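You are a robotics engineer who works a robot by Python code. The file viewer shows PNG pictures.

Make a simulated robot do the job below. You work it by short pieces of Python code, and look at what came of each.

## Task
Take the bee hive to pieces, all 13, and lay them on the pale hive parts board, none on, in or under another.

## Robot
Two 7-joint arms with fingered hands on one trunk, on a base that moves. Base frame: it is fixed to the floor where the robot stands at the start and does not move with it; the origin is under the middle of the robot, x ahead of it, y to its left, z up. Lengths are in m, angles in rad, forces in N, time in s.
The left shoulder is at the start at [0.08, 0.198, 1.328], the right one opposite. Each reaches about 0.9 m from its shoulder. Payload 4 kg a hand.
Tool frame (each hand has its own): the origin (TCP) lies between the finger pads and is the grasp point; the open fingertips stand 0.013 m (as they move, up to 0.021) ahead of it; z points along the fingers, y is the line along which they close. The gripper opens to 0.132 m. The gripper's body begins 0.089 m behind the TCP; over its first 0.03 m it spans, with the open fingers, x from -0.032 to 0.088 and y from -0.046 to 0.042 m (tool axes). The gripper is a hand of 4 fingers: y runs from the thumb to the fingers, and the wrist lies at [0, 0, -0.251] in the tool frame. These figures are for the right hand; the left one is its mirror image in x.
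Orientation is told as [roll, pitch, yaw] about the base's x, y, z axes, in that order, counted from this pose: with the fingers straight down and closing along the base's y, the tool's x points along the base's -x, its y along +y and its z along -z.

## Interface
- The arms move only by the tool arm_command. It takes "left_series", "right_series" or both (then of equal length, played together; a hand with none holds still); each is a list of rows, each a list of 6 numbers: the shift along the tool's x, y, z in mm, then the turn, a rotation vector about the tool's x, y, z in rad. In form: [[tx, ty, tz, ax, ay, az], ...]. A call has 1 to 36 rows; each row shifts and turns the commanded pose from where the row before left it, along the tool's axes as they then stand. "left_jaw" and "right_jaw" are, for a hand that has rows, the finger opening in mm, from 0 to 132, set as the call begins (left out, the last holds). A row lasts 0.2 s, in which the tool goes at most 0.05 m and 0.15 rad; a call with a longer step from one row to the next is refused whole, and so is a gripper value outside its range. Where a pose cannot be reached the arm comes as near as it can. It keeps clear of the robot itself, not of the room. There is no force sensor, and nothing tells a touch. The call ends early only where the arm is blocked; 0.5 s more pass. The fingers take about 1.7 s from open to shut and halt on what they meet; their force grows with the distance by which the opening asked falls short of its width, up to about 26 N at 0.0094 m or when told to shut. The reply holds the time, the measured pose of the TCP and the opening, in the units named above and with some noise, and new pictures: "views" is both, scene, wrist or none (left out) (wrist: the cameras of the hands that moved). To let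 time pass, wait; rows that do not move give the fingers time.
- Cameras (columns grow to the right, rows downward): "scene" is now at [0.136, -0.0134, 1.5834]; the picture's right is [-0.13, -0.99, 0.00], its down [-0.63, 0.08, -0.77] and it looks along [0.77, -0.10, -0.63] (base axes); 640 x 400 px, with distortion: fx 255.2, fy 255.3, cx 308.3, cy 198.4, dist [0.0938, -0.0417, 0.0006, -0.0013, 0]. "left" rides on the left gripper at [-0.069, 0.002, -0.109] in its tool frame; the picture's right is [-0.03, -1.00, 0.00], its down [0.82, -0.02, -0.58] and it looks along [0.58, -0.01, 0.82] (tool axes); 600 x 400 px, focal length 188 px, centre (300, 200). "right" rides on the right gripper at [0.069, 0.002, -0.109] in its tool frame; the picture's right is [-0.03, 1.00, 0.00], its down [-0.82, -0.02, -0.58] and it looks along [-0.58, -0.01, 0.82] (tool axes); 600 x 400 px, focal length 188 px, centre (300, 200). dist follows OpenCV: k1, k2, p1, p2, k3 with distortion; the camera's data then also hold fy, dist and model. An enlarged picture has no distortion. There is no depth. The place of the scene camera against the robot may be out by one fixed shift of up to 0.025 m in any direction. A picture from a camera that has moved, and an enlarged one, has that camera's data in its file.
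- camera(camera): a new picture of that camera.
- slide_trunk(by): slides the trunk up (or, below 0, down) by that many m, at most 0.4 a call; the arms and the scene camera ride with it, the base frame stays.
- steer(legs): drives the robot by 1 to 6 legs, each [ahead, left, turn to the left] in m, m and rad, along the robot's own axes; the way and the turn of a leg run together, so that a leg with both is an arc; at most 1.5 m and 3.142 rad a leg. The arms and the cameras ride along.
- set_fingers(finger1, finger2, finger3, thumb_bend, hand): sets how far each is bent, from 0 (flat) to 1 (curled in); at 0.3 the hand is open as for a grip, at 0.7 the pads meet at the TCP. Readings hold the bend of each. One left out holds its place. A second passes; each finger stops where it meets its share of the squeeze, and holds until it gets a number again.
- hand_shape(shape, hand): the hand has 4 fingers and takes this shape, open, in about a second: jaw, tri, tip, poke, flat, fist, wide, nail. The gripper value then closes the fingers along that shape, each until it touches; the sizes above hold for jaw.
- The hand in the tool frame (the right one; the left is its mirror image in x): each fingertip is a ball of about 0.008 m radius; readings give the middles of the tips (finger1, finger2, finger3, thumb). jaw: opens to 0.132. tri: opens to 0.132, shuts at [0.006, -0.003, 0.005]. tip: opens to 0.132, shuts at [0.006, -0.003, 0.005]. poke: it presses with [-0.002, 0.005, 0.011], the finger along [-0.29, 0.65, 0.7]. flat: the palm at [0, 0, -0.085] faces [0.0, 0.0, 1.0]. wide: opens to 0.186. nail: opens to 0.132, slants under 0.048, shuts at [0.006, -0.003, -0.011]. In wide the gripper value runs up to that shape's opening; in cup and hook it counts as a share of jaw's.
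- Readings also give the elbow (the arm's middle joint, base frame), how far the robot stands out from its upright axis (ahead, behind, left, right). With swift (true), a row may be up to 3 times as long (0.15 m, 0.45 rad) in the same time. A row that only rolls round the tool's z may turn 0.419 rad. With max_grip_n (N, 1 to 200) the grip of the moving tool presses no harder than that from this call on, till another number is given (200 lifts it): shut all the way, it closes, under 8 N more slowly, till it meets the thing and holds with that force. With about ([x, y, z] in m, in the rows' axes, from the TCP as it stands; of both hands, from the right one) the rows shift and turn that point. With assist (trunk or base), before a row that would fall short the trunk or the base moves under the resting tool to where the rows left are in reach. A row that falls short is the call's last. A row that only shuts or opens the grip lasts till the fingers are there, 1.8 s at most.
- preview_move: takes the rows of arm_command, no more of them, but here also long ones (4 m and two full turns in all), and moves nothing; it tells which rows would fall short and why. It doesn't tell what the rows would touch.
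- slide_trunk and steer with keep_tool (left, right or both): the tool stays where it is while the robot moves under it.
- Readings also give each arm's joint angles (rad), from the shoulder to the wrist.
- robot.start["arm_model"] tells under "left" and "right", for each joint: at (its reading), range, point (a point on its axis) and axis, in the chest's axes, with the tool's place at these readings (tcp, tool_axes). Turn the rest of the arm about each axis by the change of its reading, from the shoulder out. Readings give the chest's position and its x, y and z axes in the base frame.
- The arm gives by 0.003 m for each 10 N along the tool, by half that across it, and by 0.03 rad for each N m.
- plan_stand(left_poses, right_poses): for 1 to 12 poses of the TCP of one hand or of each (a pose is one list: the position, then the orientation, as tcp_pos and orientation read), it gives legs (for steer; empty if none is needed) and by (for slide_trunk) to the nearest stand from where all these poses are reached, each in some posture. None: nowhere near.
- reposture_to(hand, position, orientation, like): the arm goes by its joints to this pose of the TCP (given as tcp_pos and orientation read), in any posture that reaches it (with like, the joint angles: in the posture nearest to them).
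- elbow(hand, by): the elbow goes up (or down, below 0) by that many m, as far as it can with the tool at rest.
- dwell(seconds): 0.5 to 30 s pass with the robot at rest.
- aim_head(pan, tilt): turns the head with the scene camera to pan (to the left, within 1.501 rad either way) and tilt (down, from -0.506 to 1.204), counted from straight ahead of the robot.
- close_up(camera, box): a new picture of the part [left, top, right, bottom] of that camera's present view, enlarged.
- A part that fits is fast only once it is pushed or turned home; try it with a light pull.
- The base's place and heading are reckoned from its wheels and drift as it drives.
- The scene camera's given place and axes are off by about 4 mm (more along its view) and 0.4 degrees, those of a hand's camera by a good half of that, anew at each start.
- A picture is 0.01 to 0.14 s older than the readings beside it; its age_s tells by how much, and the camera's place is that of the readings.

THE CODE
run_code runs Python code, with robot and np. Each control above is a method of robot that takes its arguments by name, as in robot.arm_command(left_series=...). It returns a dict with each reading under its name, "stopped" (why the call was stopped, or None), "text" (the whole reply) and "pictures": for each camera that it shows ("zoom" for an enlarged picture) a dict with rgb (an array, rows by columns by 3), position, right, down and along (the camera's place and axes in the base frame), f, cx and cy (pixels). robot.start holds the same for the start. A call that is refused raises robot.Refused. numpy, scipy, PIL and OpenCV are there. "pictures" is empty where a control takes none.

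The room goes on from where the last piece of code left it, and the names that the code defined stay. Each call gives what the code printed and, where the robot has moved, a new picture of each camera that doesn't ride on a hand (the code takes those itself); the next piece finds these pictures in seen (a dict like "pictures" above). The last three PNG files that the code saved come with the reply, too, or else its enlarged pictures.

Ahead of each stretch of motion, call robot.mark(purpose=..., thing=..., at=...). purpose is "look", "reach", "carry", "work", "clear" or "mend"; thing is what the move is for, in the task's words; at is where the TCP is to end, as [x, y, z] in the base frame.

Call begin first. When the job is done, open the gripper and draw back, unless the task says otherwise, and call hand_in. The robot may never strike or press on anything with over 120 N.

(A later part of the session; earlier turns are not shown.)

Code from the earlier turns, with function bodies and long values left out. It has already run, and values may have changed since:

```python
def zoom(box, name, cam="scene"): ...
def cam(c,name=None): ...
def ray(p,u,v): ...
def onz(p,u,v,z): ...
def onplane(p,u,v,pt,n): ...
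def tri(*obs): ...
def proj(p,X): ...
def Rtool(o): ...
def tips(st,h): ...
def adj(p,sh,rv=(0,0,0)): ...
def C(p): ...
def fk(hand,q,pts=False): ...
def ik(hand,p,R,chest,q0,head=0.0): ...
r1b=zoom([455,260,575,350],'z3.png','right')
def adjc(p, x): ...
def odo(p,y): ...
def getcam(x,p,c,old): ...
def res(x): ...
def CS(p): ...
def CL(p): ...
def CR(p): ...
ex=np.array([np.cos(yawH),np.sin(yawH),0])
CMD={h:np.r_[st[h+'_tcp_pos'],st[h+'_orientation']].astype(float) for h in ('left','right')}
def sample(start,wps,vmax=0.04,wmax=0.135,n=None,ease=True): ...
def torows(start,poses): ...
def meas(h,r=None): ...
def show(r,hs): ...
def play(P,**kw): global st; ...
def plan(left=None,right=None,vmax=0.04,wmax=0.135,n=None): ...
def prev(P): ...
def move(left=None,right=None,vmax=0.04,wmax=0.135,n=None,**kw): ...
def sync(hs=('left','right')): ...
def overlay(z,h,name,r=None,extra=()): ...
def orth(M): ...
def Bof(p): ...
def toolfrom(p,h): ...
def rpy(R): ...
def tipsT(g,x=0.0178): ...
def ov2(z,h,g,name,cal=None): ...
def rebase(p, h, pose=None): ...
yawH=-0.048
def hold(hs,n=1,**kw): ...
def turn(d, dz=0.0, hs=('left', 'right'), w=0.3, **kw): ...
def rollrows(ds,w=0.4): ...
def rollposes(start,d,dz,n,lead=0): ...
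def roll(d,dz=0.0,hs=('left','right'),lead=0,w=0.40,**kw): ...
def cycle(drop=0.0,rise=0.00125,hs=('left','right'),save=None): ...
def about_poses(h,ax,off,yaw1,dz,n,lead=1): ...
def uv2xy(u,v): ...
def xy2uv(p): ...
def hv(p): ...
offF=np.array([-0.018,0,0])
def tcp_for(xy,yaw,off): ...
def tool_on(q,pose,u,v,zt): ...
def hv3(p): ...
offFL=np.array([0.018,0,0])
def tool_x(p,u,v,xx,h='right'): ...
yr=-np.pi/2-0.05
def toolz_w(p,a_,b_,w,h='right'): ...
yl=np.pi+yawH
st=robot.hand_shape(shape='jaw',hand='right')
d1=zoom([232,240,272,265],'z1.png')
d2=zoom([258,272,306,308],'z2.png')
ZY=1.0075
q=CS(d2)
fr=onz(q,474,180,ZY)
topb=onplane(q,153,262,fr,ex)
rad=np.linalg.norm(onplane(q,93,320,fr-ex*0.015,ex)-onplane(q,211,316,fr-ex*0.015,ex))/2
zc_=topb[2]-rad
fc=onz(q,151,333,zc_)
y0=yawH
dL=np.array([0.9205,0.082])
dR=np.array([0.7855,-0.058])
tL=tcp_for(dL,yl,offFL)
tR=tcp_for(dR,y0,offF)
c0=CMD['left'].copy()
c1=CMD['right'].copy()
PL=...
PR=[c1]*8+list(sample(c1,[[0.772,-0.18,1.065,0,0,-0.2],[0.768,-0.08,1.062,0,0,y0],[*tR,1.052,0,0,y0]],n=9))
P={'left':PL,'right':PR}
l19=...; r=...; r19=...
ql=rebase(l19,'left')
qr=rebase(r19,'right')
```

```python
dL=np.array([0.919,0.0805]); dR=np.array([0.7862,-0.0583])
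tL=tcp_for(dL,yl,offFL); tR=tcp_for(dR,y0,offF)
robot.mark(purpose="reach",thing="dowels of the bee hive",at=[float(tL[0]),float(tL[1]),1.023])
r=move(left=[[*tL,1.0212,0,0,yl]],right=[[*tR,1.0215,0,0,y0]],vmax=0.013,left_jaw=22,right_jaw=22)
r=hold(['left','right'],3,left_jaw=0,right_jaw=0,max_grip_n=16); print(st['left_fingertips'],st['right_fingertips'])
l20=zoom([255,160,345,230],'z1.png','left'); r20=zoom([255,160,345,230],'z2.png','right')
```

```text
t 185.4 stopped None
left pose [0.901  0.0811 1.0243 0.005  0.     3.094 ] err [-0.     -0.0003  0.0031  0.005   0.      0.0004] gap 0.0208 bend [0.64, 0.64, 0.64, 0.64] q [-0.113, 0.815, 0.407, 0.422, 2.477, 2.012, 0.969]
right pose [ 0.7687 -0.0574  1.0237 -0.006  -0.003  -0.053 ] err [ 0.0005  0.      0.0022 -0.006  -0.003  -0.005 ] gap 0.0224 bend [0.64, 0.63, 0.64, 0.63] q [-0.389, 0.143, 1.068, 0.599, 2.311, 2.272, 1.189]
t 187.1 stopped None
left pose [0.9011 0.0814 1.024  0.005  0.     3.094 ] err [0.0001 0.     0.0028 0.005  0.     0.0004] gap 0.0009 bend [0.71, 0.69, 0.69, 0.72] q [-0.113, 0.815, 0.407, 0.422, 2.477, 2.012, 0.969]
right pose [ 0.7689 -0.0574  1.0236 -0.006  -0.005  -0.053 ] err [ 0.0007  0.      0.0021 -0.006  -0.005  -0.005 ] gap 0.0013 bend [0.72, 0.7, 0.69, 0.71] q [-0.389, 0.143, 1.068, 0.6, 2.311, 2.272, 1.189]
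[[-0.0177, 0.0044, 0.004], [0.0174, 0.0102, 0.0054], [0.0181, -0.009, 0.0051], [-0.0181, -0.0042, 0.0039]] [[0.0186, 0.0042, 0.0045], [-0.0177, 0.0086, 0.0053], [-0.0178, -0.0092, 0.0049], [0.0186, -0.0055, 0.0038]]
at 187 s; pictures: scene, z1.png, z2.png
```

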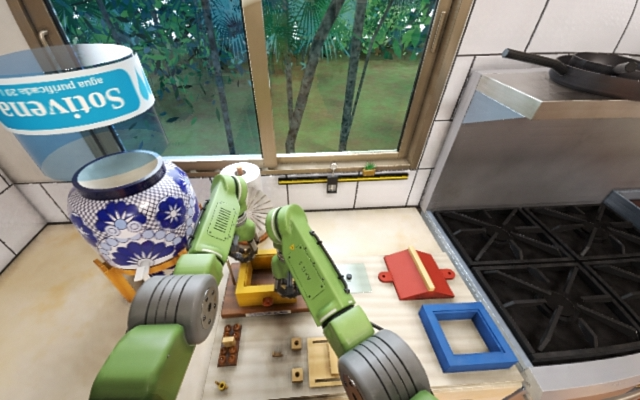

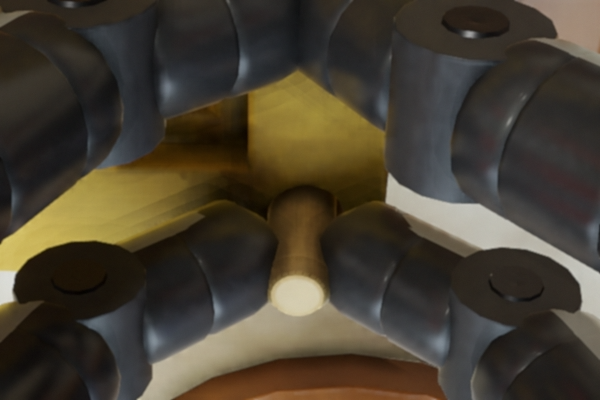

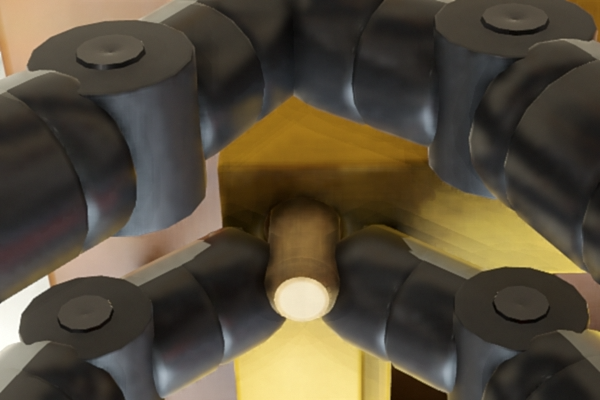

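```python
robot.mark(purpose="work",thing="dowels of the bee hive",at=[float(tL[0]),float(tL[1]),1.058])
r=play({h:[CMD[h]+np.array([0,0,dz,0,0,0]) for dz in (0.003,0.008,0.014,0.021,0.028,0.034)] for h in ('left','right')}); print(st['left_fingertips'],st['right_fingertips'])
l21=zoom([255,160,345,230],'z1.png','left'); r21=zoom([255,160,345,230],'z2.png','right'); c=zoom([225,235,305,305],'z3.png')
```

```text
t 188.8 stopped None
left pose [0.8989 0.081  1.0579 0.005  0.     3.094 ] err [-0.0021 -0.0004  0.0027  0.005   0.      0.0004] gap 0.0009 bend [0.71, 0.69, 0.69, 0.72] q [-0.113, 0.792, 0.499, 0.421, 2.421, 2.115, 0.911]
right pose [ 0.769  -0.0563  1.0584 -0.006  -0.005  -0.053 ] err [ 0.0008  0.0011  0.0029 -0.006  -0.005  -0.005 ] gap 0.0013 bend [0.72, 0.7, 0.69, 0.71] q [-0.389, 0.148, 1.159, 0.55, 2.257, 2.353, 1.133]
[[-0.0177, 0.0044, 0.004], [0.0174, 0.0102, 0.0054], [0.0181, -0.009, 0.0051], [-0.0181, -0.0042, 0.0039]] [[0.0186, 0.0042, 0.0045], [-0.0177, 0.0086, 0.0053], [-0.0178, -0.0092, 0.0049], [0.0186, -0.0055, 0.0038]]
at 189 s; pictures: scene, z1.png, z2.png, z3.png
```

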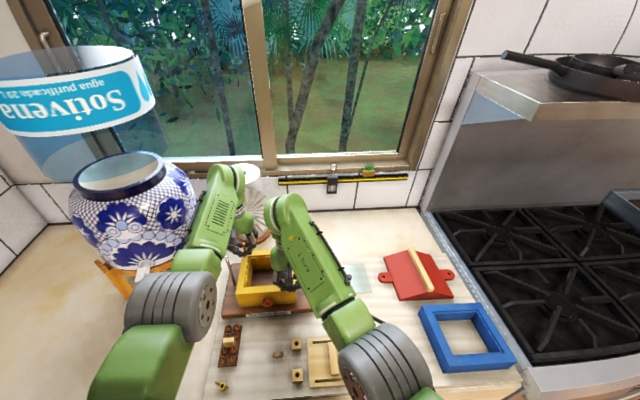

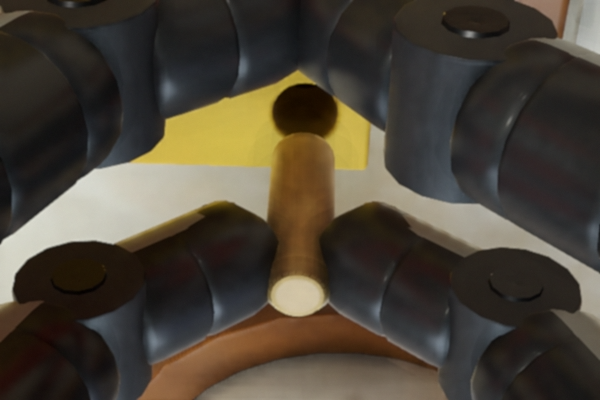

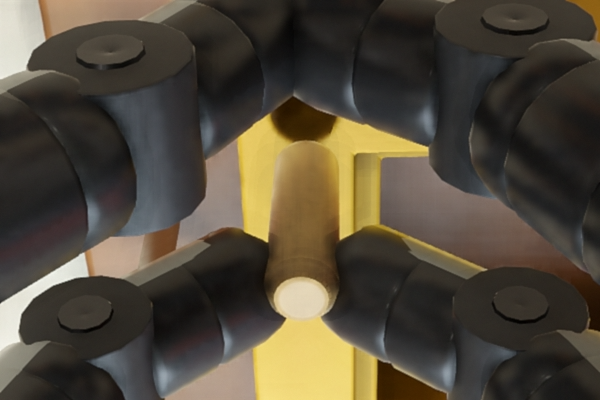

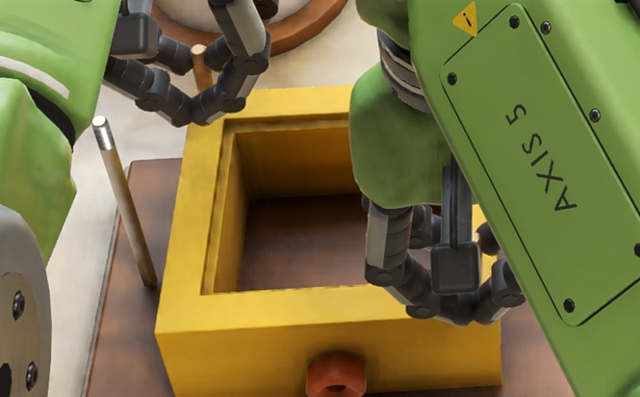

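```python
def tool_xp(z,h,u,v,xx):
    return tool_x(z,u,v,xx,h)
print('L top',tool_xp(l21,'left',297,296,0.018),'bottom',tool_xp(l21,'left',303,133,0.018-0.004),'before',tool_xp(l20,'left',302,185,0.018-0.005))
print('R top',tool_xp(r21,'right',302,298,-0.018),'bottom',tool_xp(r21,'right',307,141,-0.018+0.004),'before',tool_xp(r20,'right',304,194,-0.018+0.005))
bF=np.array([0.6681,-0.0585]); t=tcp_for(bF,y0,offF)
robot.mark(purpose="carry",thing="right dowel of the bee hive",at=[float(t[0]),float(t[1]),0.951])
c0=CMD['left'].copy()
P=plan(right=[[0.72,-0.057,1.05,0,0,y0],[t[0]+0.006,t[1],1.005,0,0,y0],[*t,0.969,0,0,y0]],left=[[0.895,0.07,1.092,0,0,yl],[0.86,0.07,1.125,0,0,yl],[0.80,0.14,1.11,0,0,yl]],vmax=0.025)
print(P['left'][:,:3]); r=prev(P)
```

```text
L top [ 0.018  -0.     -0.0021] bottom [ 0.014  -0.0009  0.0331] before [ 0.013  -0.0006  0.0167]
R top [-0.018  -0.0002  0.0023] bottom [-0.014   0.0007  0.0359] before [-0.013   0.0002  0.0195]
[[0.9002 0.0762 1.0681]
 [0.8956 0.0701 1.0899]
 [0.8837 0.07   1.1096]
 [0.8655 0.07   1.1237]
 [0.8438 0.0758 1.1247]
 [0.8275 0.0921 1.1229]
 [0.8149 0.1112 1.119 ]
 [0.8043 0.1311 1.1133]
 [0.8    0.14   1.11  ]]
every row is in reach
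left fingertips at the last pose, as now bent (base frame): [[0.781, 0.136, 1.109], [0.817, 0.129, 1.108], [0.818, 0.149, 1.108], [0.782, 0.146, 1.109]]
right fingertips at the last pose, as now bent (base frame): [[0.632, -0.052, 0.966], [0.668, -0.05, 0.965], [0.667, -0.068, 0.965], [0.631, -0.062, 0.966]]
at 189 s; pictures: scene
```

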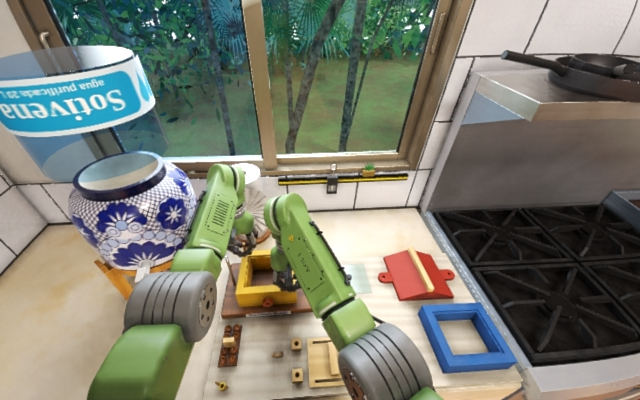

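```python
r=move(right=[[0.72,-0.057,1.05,0,0,y0],[t[0]+0.006,t[1],1.005,0,0,y0],[*t,0.969,0,0,y0]],vmax=0.025)
r22=zoom([260,150,340,225],'z1.png','right'); c=zoom([275,320,335,365],'z2.png'); print(st['right_fingertips'])
```

```text
t 191.5 stopped None
right pose [ 0.6511 -0.0575  0.9687 -0.003  -0.001  -0.044 ] err [ 0.001   0.0001 -0.0003 -0.003  -0.001   0.004 ] gap 0.0013 bend [0.72, 0.7, 0.69, 0.71] q [-0.497, -0.363, 1.197, 0.96, 2.33, 2.25, 1.306]
[[0.0186, 0.0042, 0.0045], [-0.0177, 0.0086, 0.0053], [-0.0178, -0.0092, 0.0049], [0.0186, -0.0055, 0.0038]]
at 192 s; pictures: scene, z1.png, z2.png
```

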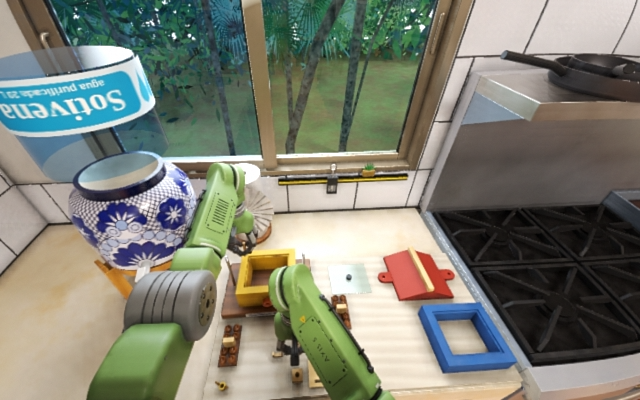

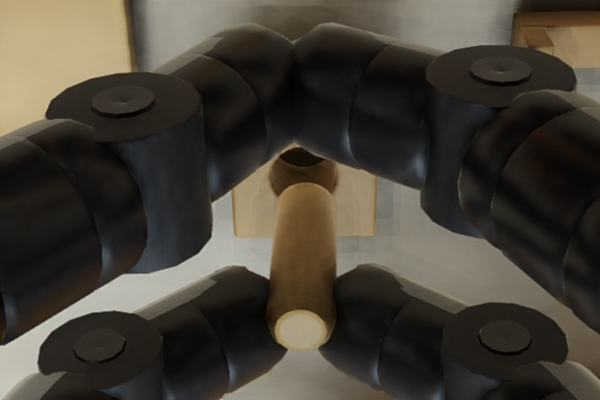

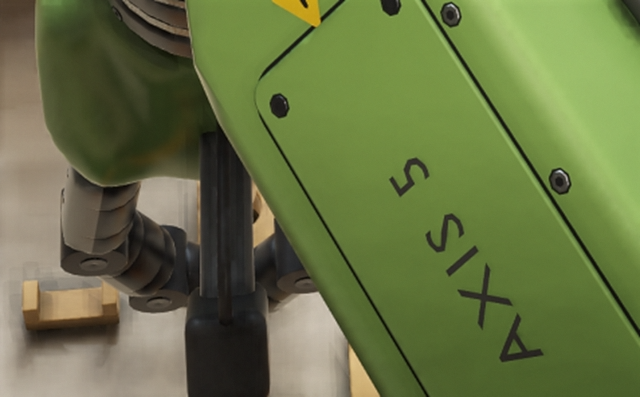

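```python
zt,m=toolz_w(r22,(234,237),(374,236),0.0255); print(zt,m)
Z=np.zeros(6); q=rebase(r22,'right',Z)
for z_ in (zt,0.0425): print('hole',z_,tool_on(q,Z,303,174,z_),np.linalg.norm(tool_on(q,Z,269,174,z_)-tool_on(q,Z,337,174,z_)),'far edge',tool_on(q,Z,304,236.5,z_))
print('dowel end near edge',tool_on(q,Z,305,183,0.0355),'top',tool_on(q,Z,301,329,0.002), 'w',np.linalg.norm(tool_on(q,Z,275,207,0.034)-tool_on(q,Z,336,207,0.034)))
```

```text
0.045105825107193326 [-0.0303 -0.0001  0.0451]
hole 0.045105825107193326 [-0.0172  0.0001  0.0451] 0.011875521248286544 far edge [-0.0303 -0.0001  0.0451]
hole 0.0425 [-0.0157  0.0001  0.0425] 0.011672638334329707 far edge [-0.0286 -0.      0.0425]
dowel end near edge [-0.0134  0.0005  0.0355] top [-0.0173 -0.0003  0.002 ] w 0.010096959812753374
at 192 s; pictures: none, as the robot has not moved
```

```python
c1=CMD['right']+np.array([-0.0007,-0.0003,0,0,0,0])
r=play({'right':[c1+[0,0,dz,0,0,0] for dz in (-0.005,-0.009,-0.013,-0.017,-0.0205)]})
r23=zoom([260,150,340,225],'z1.png','right'); print(st['right_fingertips'])
```

```text
t 192.8 stopped None
right pose [ 0.6515 -0.0586  0.9509 -0.003  -0.002  -0.044 ] err [ 0.0021 -0.0007  0.0024 -0.003  -0.002   0.004 ] gap 0.0013 bend [0.72, 0.7, 0.69, 0.71] q [-0.499, -0.363, 1.169, 0.935, 2.382, 2.164, 1.36]
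[[0.0186, 0.0042, 0.0045], [-0.0177, 0.0086, 0.0053], [-0.0178, -0.0092, 0.0049], [0.0186, -0.0055, 0.0038]]
at 193 s; pictures: scene, z1.png
```

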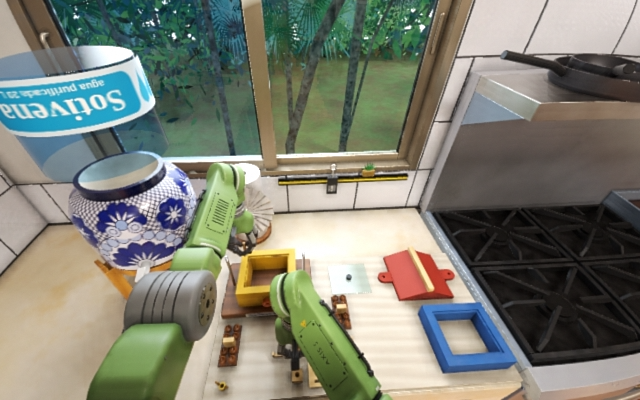

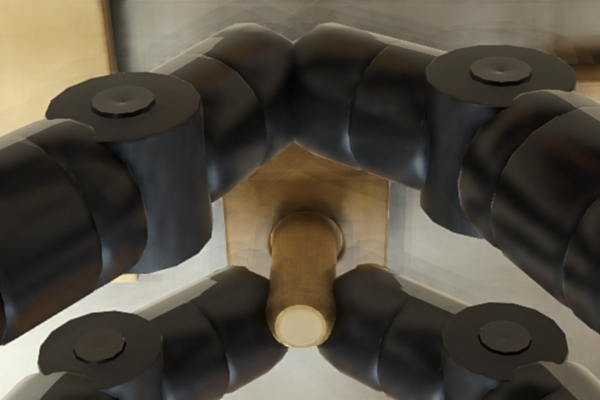

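```python
bN=np.array([0.5983,-0.0545]); t=tcp_for(bN,yl,offFL)
robot.mark(purpose="carry",thing="left dowel of the bee hive",at=[float(t[0]),float(t[1]),0.95])
c0=CMD['left'].copy(); c1=CMD['right'].copy()
PR=[c1]*2+list(sample(c1,[c1+[0,0,0.035,0,0,0],[0.70,-0.18,1.03,0,0,-0.6],[0.76,-0.29,1.05,0,0,-1.3]],n=12))
PL=[c0]*3+list(sample(c0,[[0.88,0.052,1.072,0,0,yl],[0.76,0.02,1.072,0,0,yl],[0.63,-0.035,1.03,0,0,yl],[t[0]+0.003,t[1],0.99,0,0,yl],[*t,0.967,0,0,yl]],n=16))
P={'left':PL,'right':PR+[PR[-1]]*5}; r=prev(P)
if 'fall short' not in r['text']:
    r=play(P,right_jaw=28)
    l24=zoom([260,150,340,225],'z1.png','left'); c=zoom([275,320,335,365],'z2.png'); print(st['left_fingertips'])
```

```text
every row is in reach
left fingertips at the last pose, as now bent (base frame): [[0.562, -0.058, 0.966], [0.597, -0.065, 0.965], [0.598, -0.045, 0.965], [0.562, -0.048, 0.966]]
right fingertips at the last pose, as now bent (base frame): [[0.76, -0.271, 1.048], [0.773, -0.305, 1.047], [0.756, -0.31, 1.047], [0.75, -0.273, 1.048]]
t 198.5 stopped None
left pose [ 0.5811 -0.0527  0.969   0.003  -0.002   3.094 ] err [ 0.0008  0.0009  0.002   0.003  -0.002   0.0004] gap 0.0009 bend [0.71, 0.69, 0.69, 0.72] q [-0.627, -0.51, 1.091, 1.29, 2.248, 2.381, 1.255]
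right pose [ 0.7605 -0.2916  1.0519  0.001  -0.007  -1.301 ] err [ 0.0005 -0.0016  0.0019  0.001  -0.007  -0.001 ] gap 0.0279 bend [0.61, 0.61, 0.62, 0.62] q [0.094, -0.042, 1.18, 0.805, 2.138, 2.519, 1.777]
[[-0.0177, 0.0044, 0.004], [0.0174, 0.0102, 0.0054], [0.0181, -0.009, 0.0051], [-0.0181, -0.0042, 0.0039]]
at 198 s; pictures: scene, z1.png, z2.png
```

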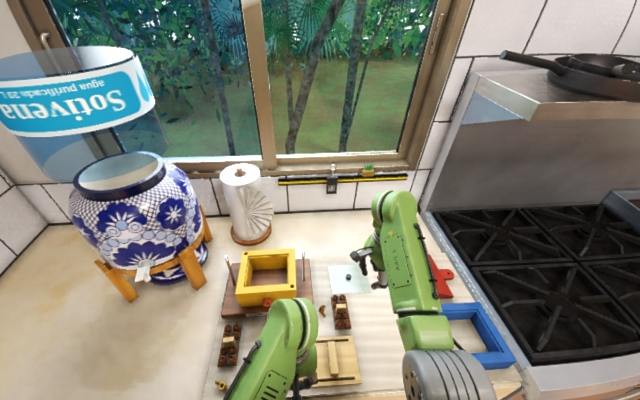

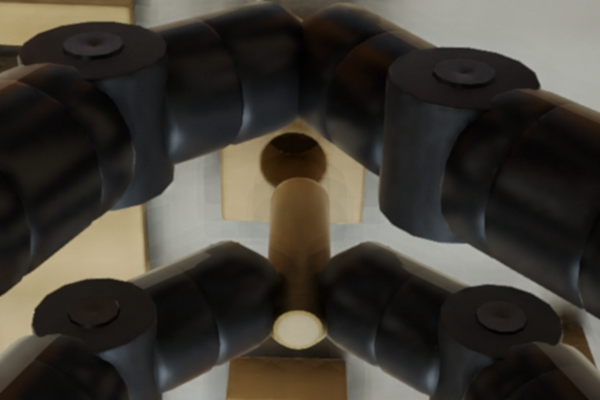

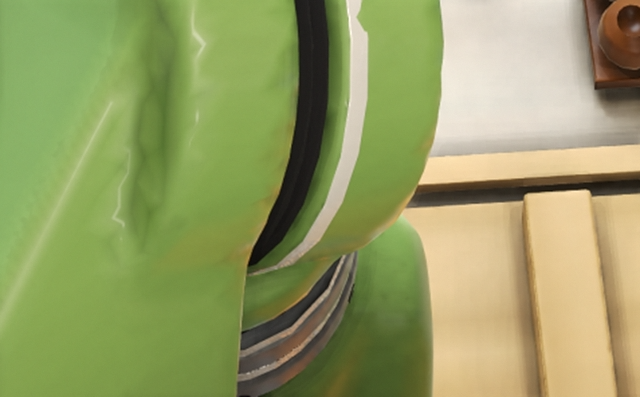

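```python
zt,m=toolz_w(l24,(222,220),(363,224),0.0255,'left'); print(zt,m)
q=rebase(l24,'left',Z); zt=0.5*(zt+0.043)
hole=tool_on(q,Z,294,161,zt); end=tool_on(q,Z,300,177,0.0331)+[0.0041,0,0]; print(hole,end,tool_on(q,Z,298,327,-0.002))
d_=Rtool(CMD['left'][3:])@np.r_[(hole-end)[:2],0]; print(d_)
if np.linalg.norm(d_)<0.004:
    c0=CMD['left']+np.r_[d_,0,0,0]
    r=play({'left':[c0+[0,0,dz,0,0,0] for dz in (-0.004,-0.008,-0.012,-0.017,-0.0205)]})
    l25=zoom([260,150,340,225],'z1.png','left'); print(st['left_fingertips'])
```

```text
0.041282805882414855 [0.0281 0.0005 0.0413]
[0.016  0.0005 0.0421] [ 0.018  -0.0004  0.0331] [ 0.0177 -0.0001 -0.002 ]
[-0.0021 -0.0009  0.    ]
t 199.7 stopped None
left pose [ 0.577  -0.0556  0.9483  0.003  -0.002   3.094 ] err [-0.0012 -0.0011  0.0018  0.003  -0.002   0.0004] gap 0.0009 bend [0.71, 0.69, 0.69, 0.72] q [-0.635, -0.487, 1.018, 1.3, 2.297, 2.309, 1.311]
[[-0.0177, 0.0044, 0.004], [0.0174, 0.0102, 0.0054], [0.0181, -0.009, 0.0051], [-0.0181, -0.0042, 0.0039]]
at 200 s; pictures: scene, z1.png
```

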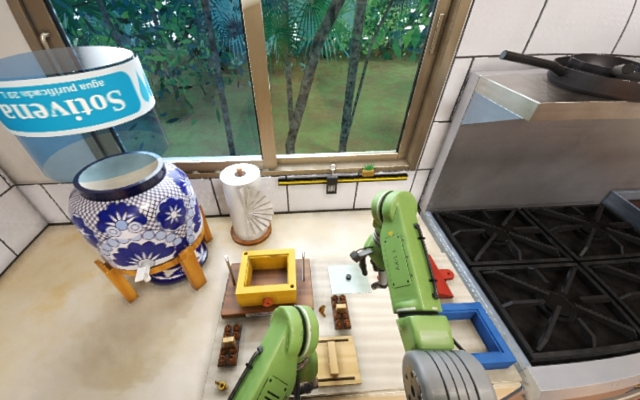

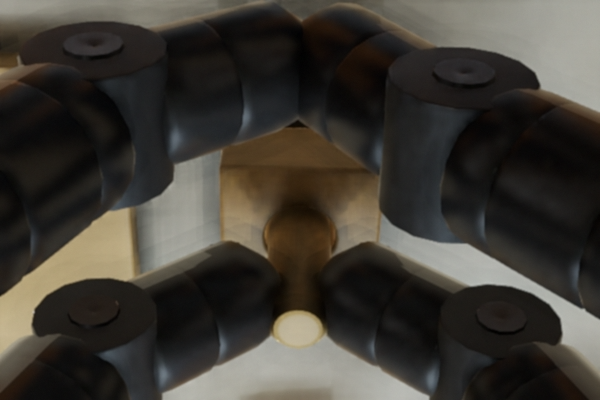

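```python
th=0.21
def pose_for(ball,pitch,yaw,off=np.array([0.018,0,0.005])):
    return np.r_[np.array(ball)-Rtool([0,pitch,yaw])@off,0,pitch,yaw]
ball=np.array([0.7685,0.0165,0.9615])
pre=pose_for(ball+[-0.014,0.0007,0.022],th,yl)
robot.mark(purpose="reach",thing="entrance spout of the bee hive",at=[float(v) for v in pre[:3]])
c0=CMD['left'].copy()
r=play({'left':[c0,c0,c0+[0,0,0.012,0,0,0],c0+[0.002,0.004,0.034,0,0,0]]},left_jaw=28)
P=plan(left=[[0.64,-0.005,1.005,0,0.08,yl],[0.70,0.018,1.0,0,0.17,yl],pre],vmax=0.03); r=prev(P)
if 'fall short' not in r['text']:
    r=play(P,left_jaw=46)
    l26=zoom([230,130,370,250],'z1.png','left'); L26=cam('left','l.png')
```

```text
t 201.7 stopped None
left pose [ 0.5794 -0.0518  0.9824  0.005   0.      3.094 ] err [-0.0008 -0.0013  0.0019  0.005   0.      0.0004] gap 0.0275 bend [0.62, 0.61, 0.62, 0.62] q [-0.623, -0.531, 1.133, 1.299, 2.208, 2.436, 1.211]
every row is in reach
left fingertips at the last pose, as now bent (base frame): [[0.718, -0.003, 0.979], [0.753, -0.005, 0.986], [0.755, 0.039, 0.986], [0.72, 0.041, 0.978]]
t 204.0 stopped None
left pose [0.7356 0.0171 0.9868 0.003  0.208  3.09  ] err [-0.0003 -0.001   0.0022  0.003  -0.002  -0.0036] gap 0.0454 bend [0.56, 0.56, 0.56, 0.56] q [-0.325, -0.243, 0.993, 1.143, 2.379, 2.086, 1.124]
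at 204 s; pictures: scene, z1.png, l.png
```

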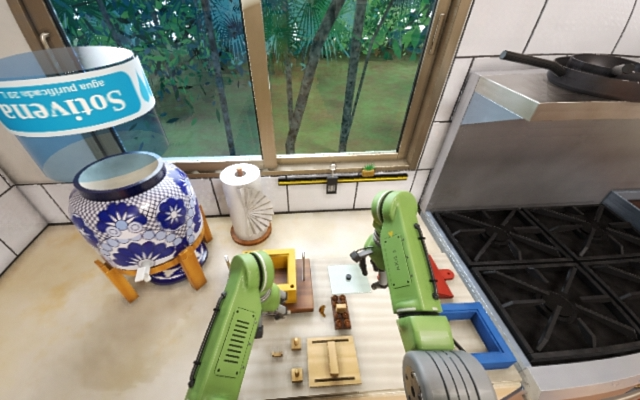

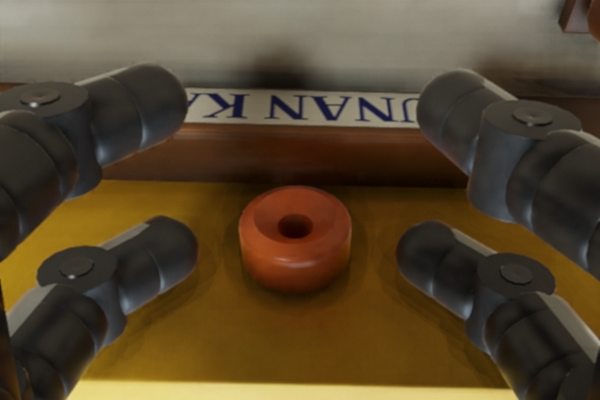

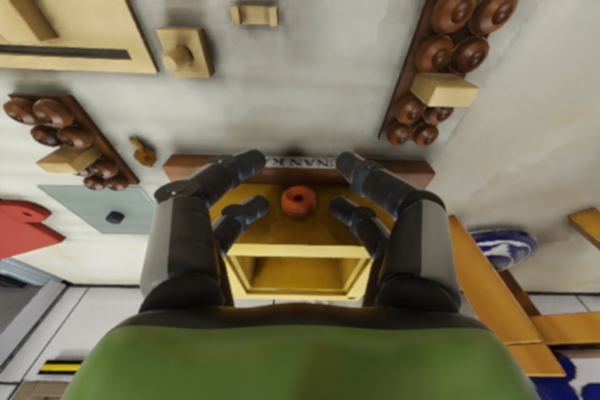

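```python
q=rebase(l26,'left')
for zt in (1.002,1.004,1.006):
    wt=onz(q,296,384,zt); wb=onz(q,296,184,zt-0.070); print(zt,'wall top',wt,'bottom',wb)
w0=onz(q,296,384,1.004)
for th_ in (0.011,0.013):
    fc=onplane(q,296,223,w0-ex*th_,ex); print(th_,'face',fc,'dia',np.linalg.norm(onplane(q,239,230,w0-ex*(th_-0.002),ex)-onplane(q,352,232,w0-ex*(th_-0.002),ex)),'face bottom/top',onplane(q,296,186,w0-ex*th_,ex)[2],onplane(q,296,262,w0-ex*th_,ex)[2])
print('back top',onplane(q,296,294,w0,ex))
```

```text
1.002 wall top [0.782  0.0161 1.002 ] bottom [0.7802 0.0157 0.932 ]
1.004 wall top [0.7784 0.0162 1.004 ] bottom [0.7784 0.0157 0.934 ]
1.006 wall top [0.7748 0.0163 1.006 ] bottom [0.7765 0.0158 0.936 ]
0.011 face [0.7674 0.0162 0.9614] dia 0.03084356929352488 face bottom/top 0.9467166101560198 0.9752627987042941
0.013 face [0.7654 0.0163 0.9633] dia 0.030350828160447593 face bottom/top 0.948864524430611 0.9769472698986518
back top [0.7784 0.016  0.9772]
at 204 s; pictures: none, as the robot has not moved
```

```python
ball=np.array([0.7692,0.0165,0.962]); g=pose_for(ball,th,yl)
robot.mark(purpose="reach",thing="entrance spout of the bee hive",at=[float(v) for v in g[:3]])
r=move(left=[g+[-0.004,0,0.003,0,0,0],g],vmax=0.011,left_jaw=41)
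a=zoom([230,130,370,250],'z2.png','left')
r=hold(['left'],3,left_jaw=0,max_grip_n=24); print(st['left_fingertips'])
l27=zoom([230,130,370,250],'z1.png','left')
```

```text
t 205.0 stopped None
left pose [0.75   0.0161 0.9659 0.001  0.208  3.092 ] err [-0.0006 -0.0013  0.0028  0.001  -0.002  -0.0016] gap 0.0401 bend [0.58, 0.58, 0.58, 0.58] q [-0.316, -0.173, 0.913, 1.096, 2.428, 2.0, 1.166]
t 210.6 stopped None
left pose [0.75   0.0163 0.9657 0.003  0.208  3.09  ] err [-0.0006 -0.0011  0.0026  0.003  -0.002  -0.0036] gap 0.0048 bend [0.71, 0.63, 0.64, 0.7] q [-0.314, -0.173, 0.911, 1.098, 2.429, 1.998, 1.166]
[[-0.0185, 0.007, 0.0048], [0.0183, 0.0204, 0.0031], [0.0182, -0.0178, 0.0046], [-0.0179, -0.0016, 0.0036]]
at 211 s; pictures: scene, z2.png, z1.png
```

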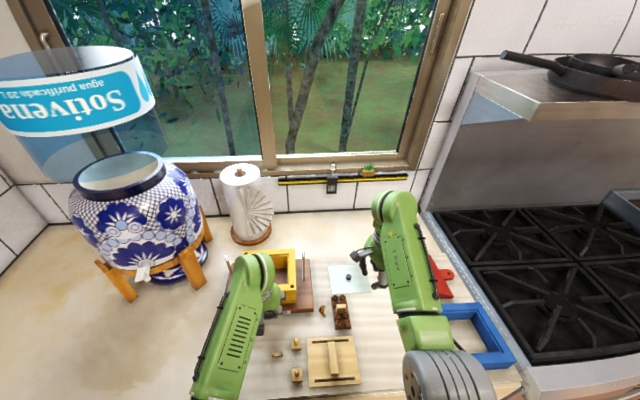

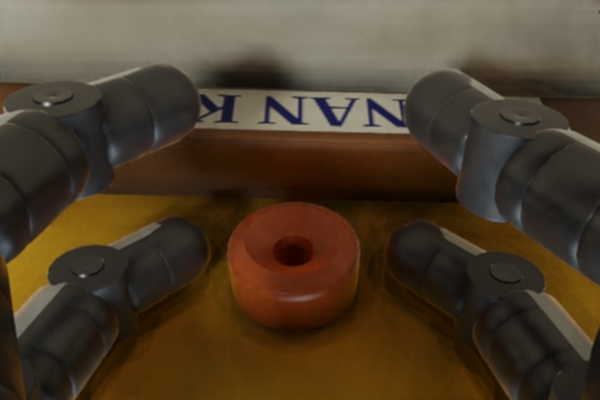

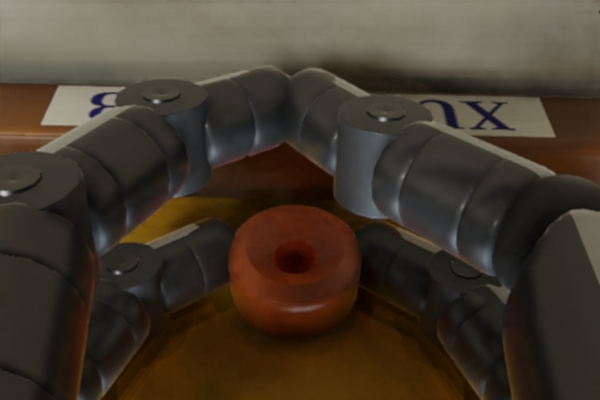

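```python
robot.mark(purpose="work",thing="entrance spout of the bee hive",at=[0.71,0.019,0.965])
c0=CMD['left'].copy(); e6=np.r_[ex,0,0,0]
r=play({'left':[c0-e6*d for d in (0.002,0.005,0.009,0.012)]}); print(st['left_fingertips'])
l28=zoom([230,130,370,250],'z1.png','left'); c=zoom([222,240,312,320],'z2.png')
```

```text
t 211.7 stopped None
left pose [0.7384 0.0172 0.9653 0.003  0.21   3.09  ] err [-0.0002 -0.0008  0.0022  0.003   0.     -0.0036] gap 0.0048 bend [0.71, 0.63, 0.64, 0.7] q [-0.323, -0.222, 0.93, 1.138, 2.421, 2.011, 1.166]
[[-0.0185, 0.007, 0.0048], [0.0183, 0.0204, 0.0031], [0.0182, -0.0178, 0.0046], [-0.0179, -0.0016, 0.0036]]
at 212 s; pictures: scene, z1.png, z2.png
```

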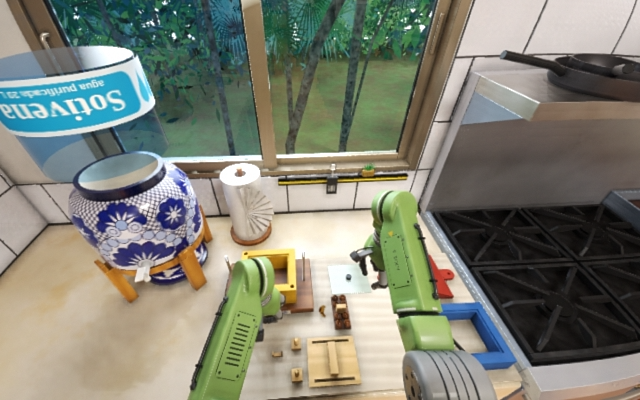

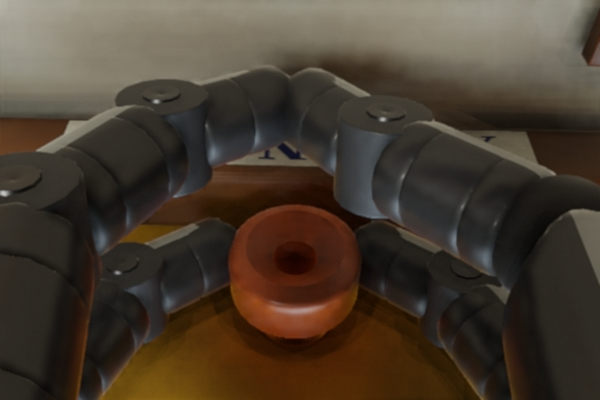

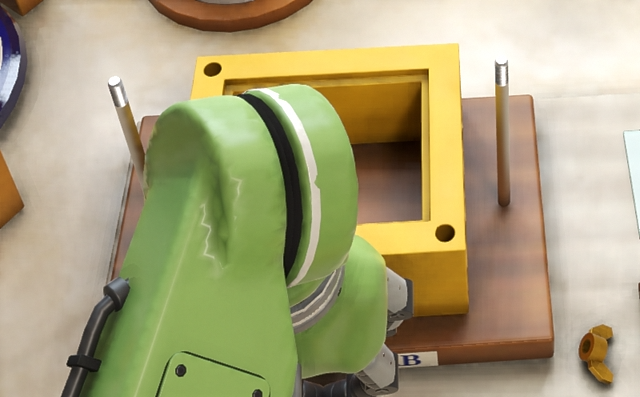

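```python
c0=CMD['left'].copy()
r=play({'left':[c0-e6*d for d in (0.005,0.012,0.021,0.031,0.041,0.048)]}); print(st['left_fingertips'])
l29=zoom([230,130,370,270],'z1.png','left'); R29=cam('right','r.png'); c=zoom([240,290,320,360],'z2.png')
```

```text
t 213.3 stopped None
left pose [0.6888 0.0209 0.967  0.003  0.21   3.09  ] err [-0.0019  0.0004  0.0039  0.003   0.     -0.0036] gap 0.0048 bend [0.71, 0.63, 0.64, 0.7] q [-0.358, -0.408, 0.983, 1.297, 2.391, 2.051, 1.176]
[[-0.0185, 0.007, 0.0048], [0.0183, 0.0204, 0.0031], [0.0182, -0.0178, 0.0046], [-0.0179, -0.0016, 0.0036]]
at 213 s; pictures: scene, z1.png, r.png, z2.png
```

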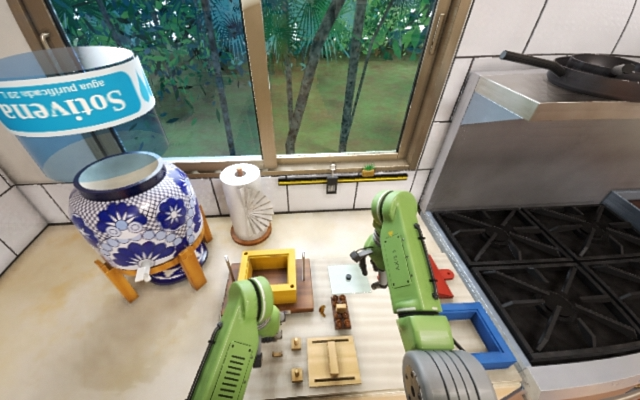

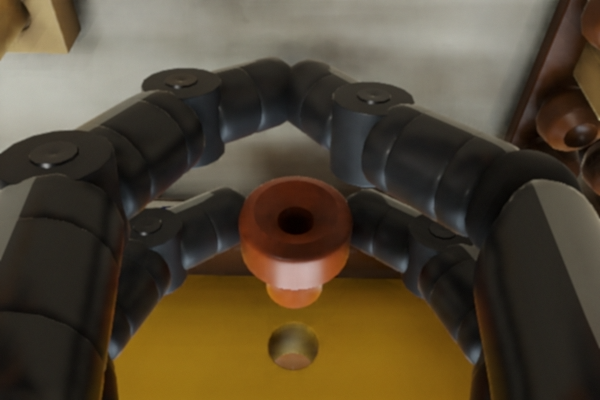

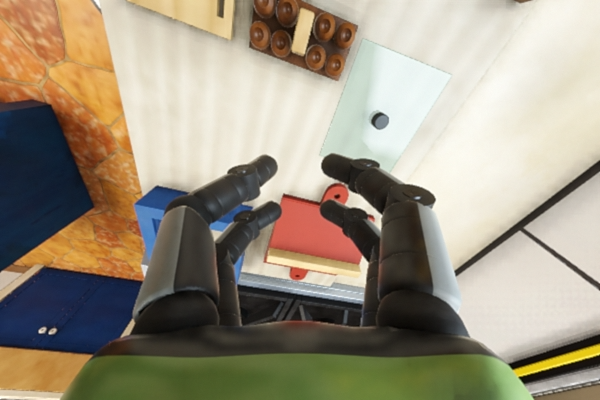

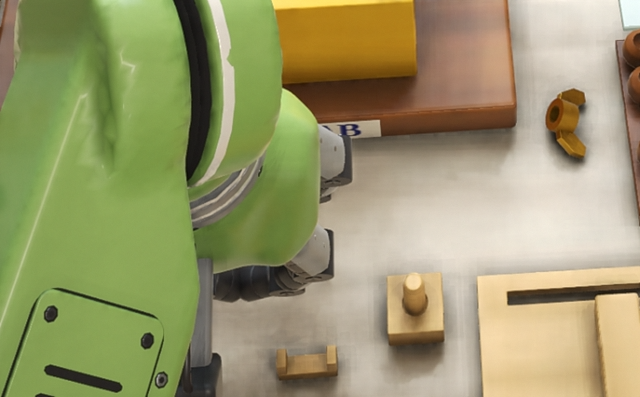

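```python
q=rebase(l29,'left'); print('tip',onz(q,294,308,0.9685),'collar back',onz(q,294,290,0.977),'ball',CMD['left'][:3]+Rtool(CMD['left'][3:])@[0.018,0,0.005])
g=pose_for([0.703,0.033,0.9275],0.0,yl)
robot.mark(purpose="carry",thing="entrance spout of the bee hive",at=[float(v) for v in g[:3]])
PL=list(sample(CMD['left'],[g+[0,-0.002,0.016,0,0.04,0],g+[0,0,0.004,0,0,0]],vmax=0.012))+[g]
r=play({'left':PL}); print(st['left_fingertips'])
l30=zoom([230,130,370,270],'z1.png','left')
```

```text
tip [0.745  0.0174 0.9685] collar back [0.722  0.0182 0.977 ] ball [0.7093 0.0196 0.962 ]
t 214.5 stopped None
left pose [ 0.6838  0.035   0.935  -0.003   0.002   3.09  ] err [-0.0012  0.0011  0.0025 -0.003   0.002  -0.0036] gap 0.0048 bend [0.71, 0.63, 0.64, 0.7] q [-0.295, -0.264, 0.956, 1.068, 2.368, 2.192, 1.044]
[[-0.0185, 0.007, 0.0048], [0.0183, 0.0204, 0.0031], [0.0182, -0.0178, 0.0046], [-0.0179, -0.0016, 0.0036]]
at 215 s; pictures: scene, z1.png
```

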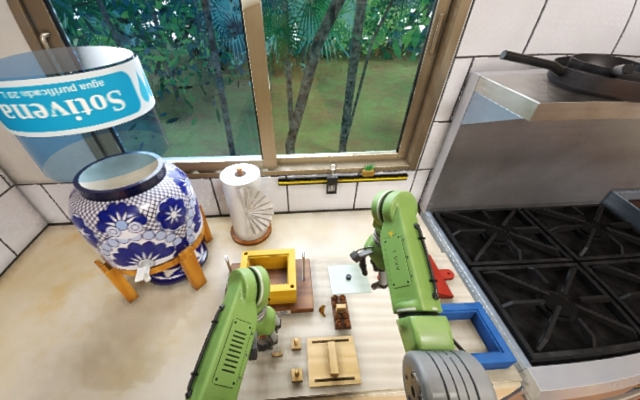

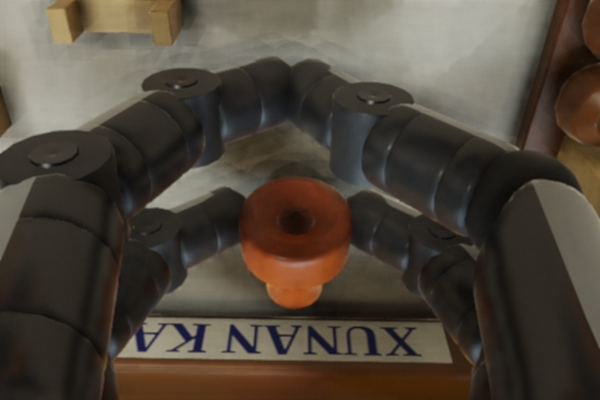

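```python
r=play({'left':[CMD['left']+[0,0,-0.0025,0,0,0]]})
a=zoom([230,130,370,270],'z2.png','left')
robot.mark(purpose="clear",thing="entrance spout of the bee hive",at=[0.685,0.034,0.933])
r=hold(['left'],3,left_jaw=38)
l31=zoom([230,130,370,270],'z1.png','left')
```

```text
t 215.2 stopped None
left pose [ 0.6845  0.0329  0.9336 -0.003   0.004   3.09  ] err [-0.0005 -0.001   0.0036 -0.003   0.004  -0.0036] gap 0.0048 bend [0.71, 0.63, 0.64, 0.7] q [-0.297, -0.262, 0.949, 1.07, 2.374, 2.183, 1.051]
t 216.5 stopped None
left pose [ 0.6847  0.0329  0.9336 -0.003   0.004   3.09  ] err [-0.0003 -0.001   0.0036 -0.003   0.004  -0.0036] gap 0.0391 bend [0.59, 0.58, 0.58, 0.58] q [-0.297, -0.262, 0.949, 1.07, 2.374, 2.183, 1.051]
at 217 s; pictures: scene, z2.png, z1.png
```

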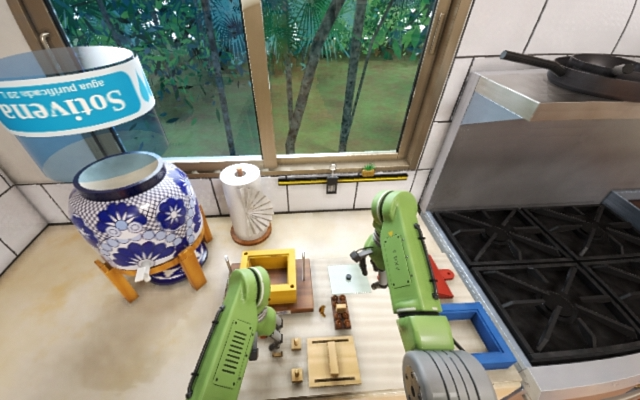

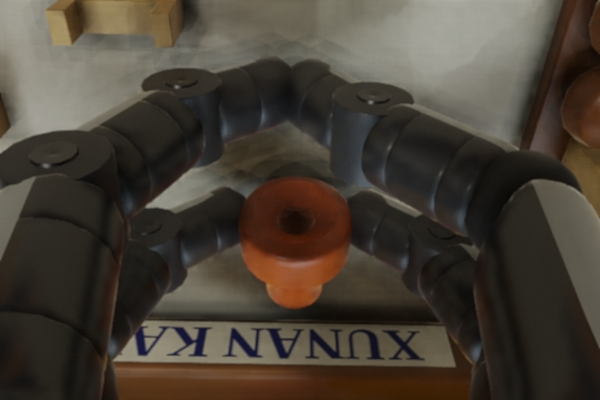

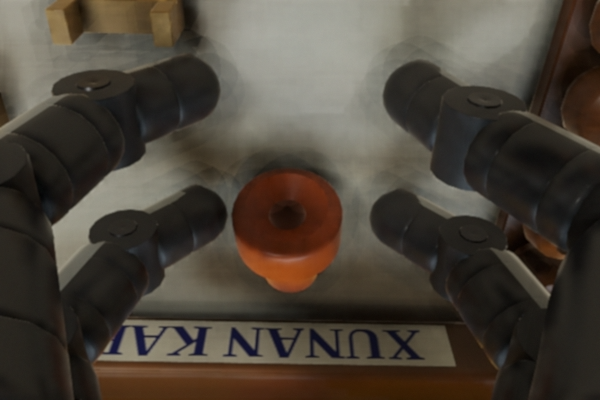

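```python
HCr=np.array([0.8525,0.011])
robot.mark(purpose="reach",thing="yellow box of the bee hive",at=[0.8525,0.011,1.05])
c0=CMD['left'].copy(); c1=CMD['right'].copy()
PL=list(sample(c0,[c0+[0,0,0.04,0,0,0],[0.655,0.11,1.01,0,0,yl],[0.62,0.19,1.02,0,0,yl]],n=10))
PR=[c1]*2+list(sample(c1,[[0.81,-0.17,1.108,0,0,-1.5],[0.845,-0.05,1.108,0,0,yr],[*HCr,1.05,0,0,yr]],n=12))
P={'left':PL+[PL[-1]]*4,'right':PR}; r=prev(P)
if 'fall short' not in r['text']:
    r=play(P,right_jaw=132)
    if not r['stopped']:
        st=robot.hand_shape(shape='wide',hand='right'); show(st,['right'])
    R32=cam('right','r.png'); c=zoom([215,290,315,400],'z2.png')
```

```text
every row is in reach
left fingertips at the last pose, as now bent (base frame): [[0.6, 0.164, 1.017], [0.636, 0.162, 1.017], [0.639, 0.216, 1.017], [0.603, 0.218, 1.017]]
right fingertips at the last pose, as now bent (base frame): [[0.875, 0.028, 1.047], [0.873, -0.008, 1.047], [0.829, -0.006, 1.047], [0.831, 0.031, 1.046]]
t 220.9 stopped None
left pose [0.6193 0.1895 1.0219 0.     0.     3.09  ] err [-0.0007 -0.0005  0.0019  0.      0.     -0.0036] gap 0.0391 bend [0.59, 0.58, 0.58, 0.58] q [0.124, -0.721, 1.395, 1.285, 2.108, 2.562, 0.363]
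right pose [ 0.8523  0.0107  1.0521  0.006  -0.003  -1.621 ] err [-0.0002 -0.0003  0.0021  0.006  -0.003  -0.0002] gap 0.1312 bend [0.3, 0.3, 0.3, 0.3] q [-0.438, 0.873, 0.286, 0.593, 2.379, 2.169, 2.869]
t 221.8 stopped None
right pose [ 0.8523  0.0104  1.0486  0.004  -0.001  -1.621 ] err [-0.0002 -0.0006 -0.0014  0.004  -0.001  -0.0002] gap 0.1839 bend [0.02, 0.02, 0.04, 0.0] q [-0.438, 0.874, 0.278, 0.592, 2.384, 2.162, 2.876]
at 222 s; pictures: scene, r.png, z2.png
```

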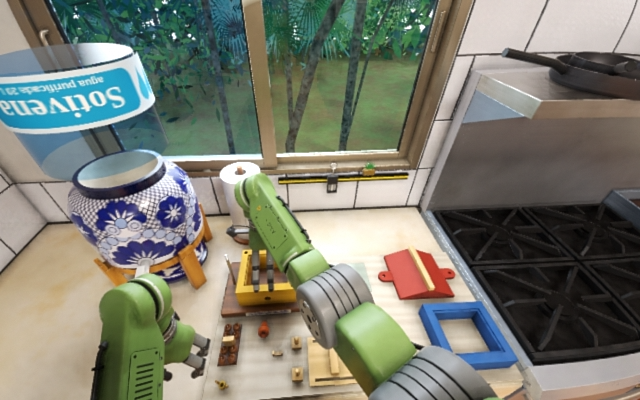

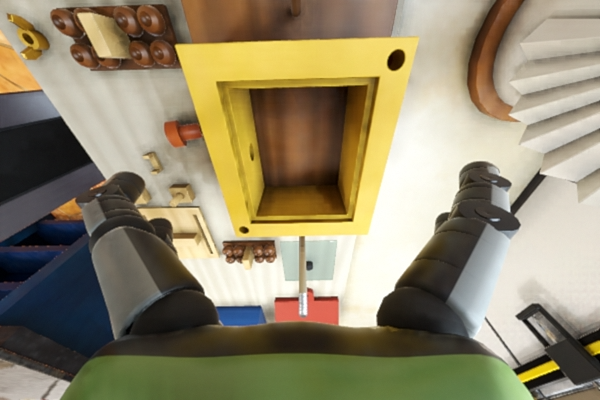

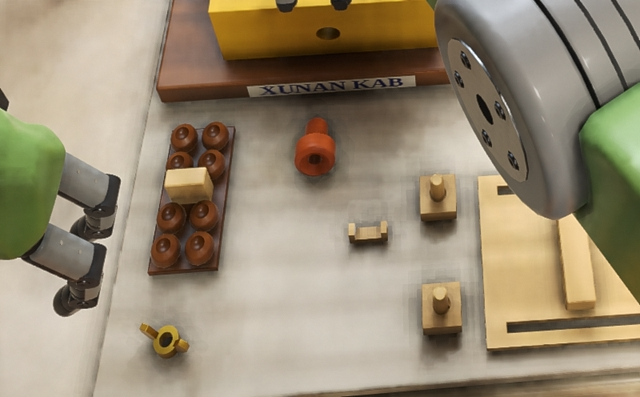

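```python
q=rebase(R32,'right')
for zz in (1.004,1.006,1.008):
    c=np.array([onz(q,*uv,zz) for uv in ((175,44),(418,37),(367,235),(235,235))]); print(zz,c.mean(0),np.linalg.norm(c[0]-c[1]),np.linalg.norm(c[1]-c[2]),np.arctan2(*(c[1]-c[0])[1::-1]))
cy=np.array([onz(q,*uv,1.0075) for uv in ((175,44),(418,37),(367,235),(235,235))]).mean(0)[:2]
robot.mark(purpose="reach",thing="yellow box of the bee hive",at=[float(cy[0]),float(cy[1]),0.987])
r=move(right=[[*cy,0.9845,0,0,yr]],vmax=0.025)
r=hold(['right'],4,right_jaw=120,max_grip_n=200); print(st['right_fingertips'])
R33=cam('right','z2.png')
robot.mark(purpose="carry",thing="yellow box of the bee hive",at=[0.655,-0.321,0.968])
r=play({'right':[CMD['right']+np.array([0,0,dz,0,0,0]) for dz in (0.003,0.008,0.014,0.02)]}); print(st['right_fingertips'])
R34=cam('right','r.png'); b=zoom([215,235,325,330],'z1.png')
```

```text
1.004 [0.8516 0.0098 1.004 ] 0.15191642389173216 0.17277704348605108 -0.054627173977291485
1.006 [0.8517 0.0107 1.006 ] 0.14993606587638955 0.17052474979607699 -0.054627173977291645
1.008 [0.8518 0.0116 1.008 ] 0.1479557078610471 0.1682724561061029 -0.05462717397729158
t 223.8 stopped None
right pose [ 0.852   0.0119  0.9854  0.004  -0.001  -1.621 ] err [ 0.0002  0.0005  0.0009  0.004  -0.001  -0.0002] gap 0.1836 bend [0.02, 0.02, 0.04, 0.0] q [-0.438, 0.942, 0.089, 0.562, 2.51, 1.934, 3.004]
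t 225.4 stopped None
right pose [ 0.8524  0.0113  0.9885  0.003  -0.001  -1.621 ] err [ 0.0006 -0.0001  0.004   0.003  -0.001  -0.0002] gap 0.1584 bend [0.2, 0.2, 0.19, 0.16] q [-0.438, 0.949, 0.086, 0.557, 2.51, 1.937, 3.002]
[[0.0181, 0.0854, -0.002], [-0.0183, 0.0852, -0.0025], [-0.0185, -0.0867, -0.0022], [0.0194, -0.084, -0.001]]
t 226.7 stopped None
right pose [ 0.852   0.0112  1.0046  0.004  -0.001  -1.621 ] err [ 0.0002 -0.0002  0.0001  0.004  -0.001  -0.0002] gap 0.1547 bend [0.23, 0.23, 0.24, 0.16] q [-0.44, 0.908, 0.15, 0.595, 2.464, 2.023, 2.958]
[[0.0177, 0.0819, -0.0011], [-0.0188, 0.0823, 0.0001], [-0.0184, -0.0812, 0.0005], [0.0185, -0.08, 0.0005]]
at 227 s; pictures: scene, z2.png, r.png, z1.png
```

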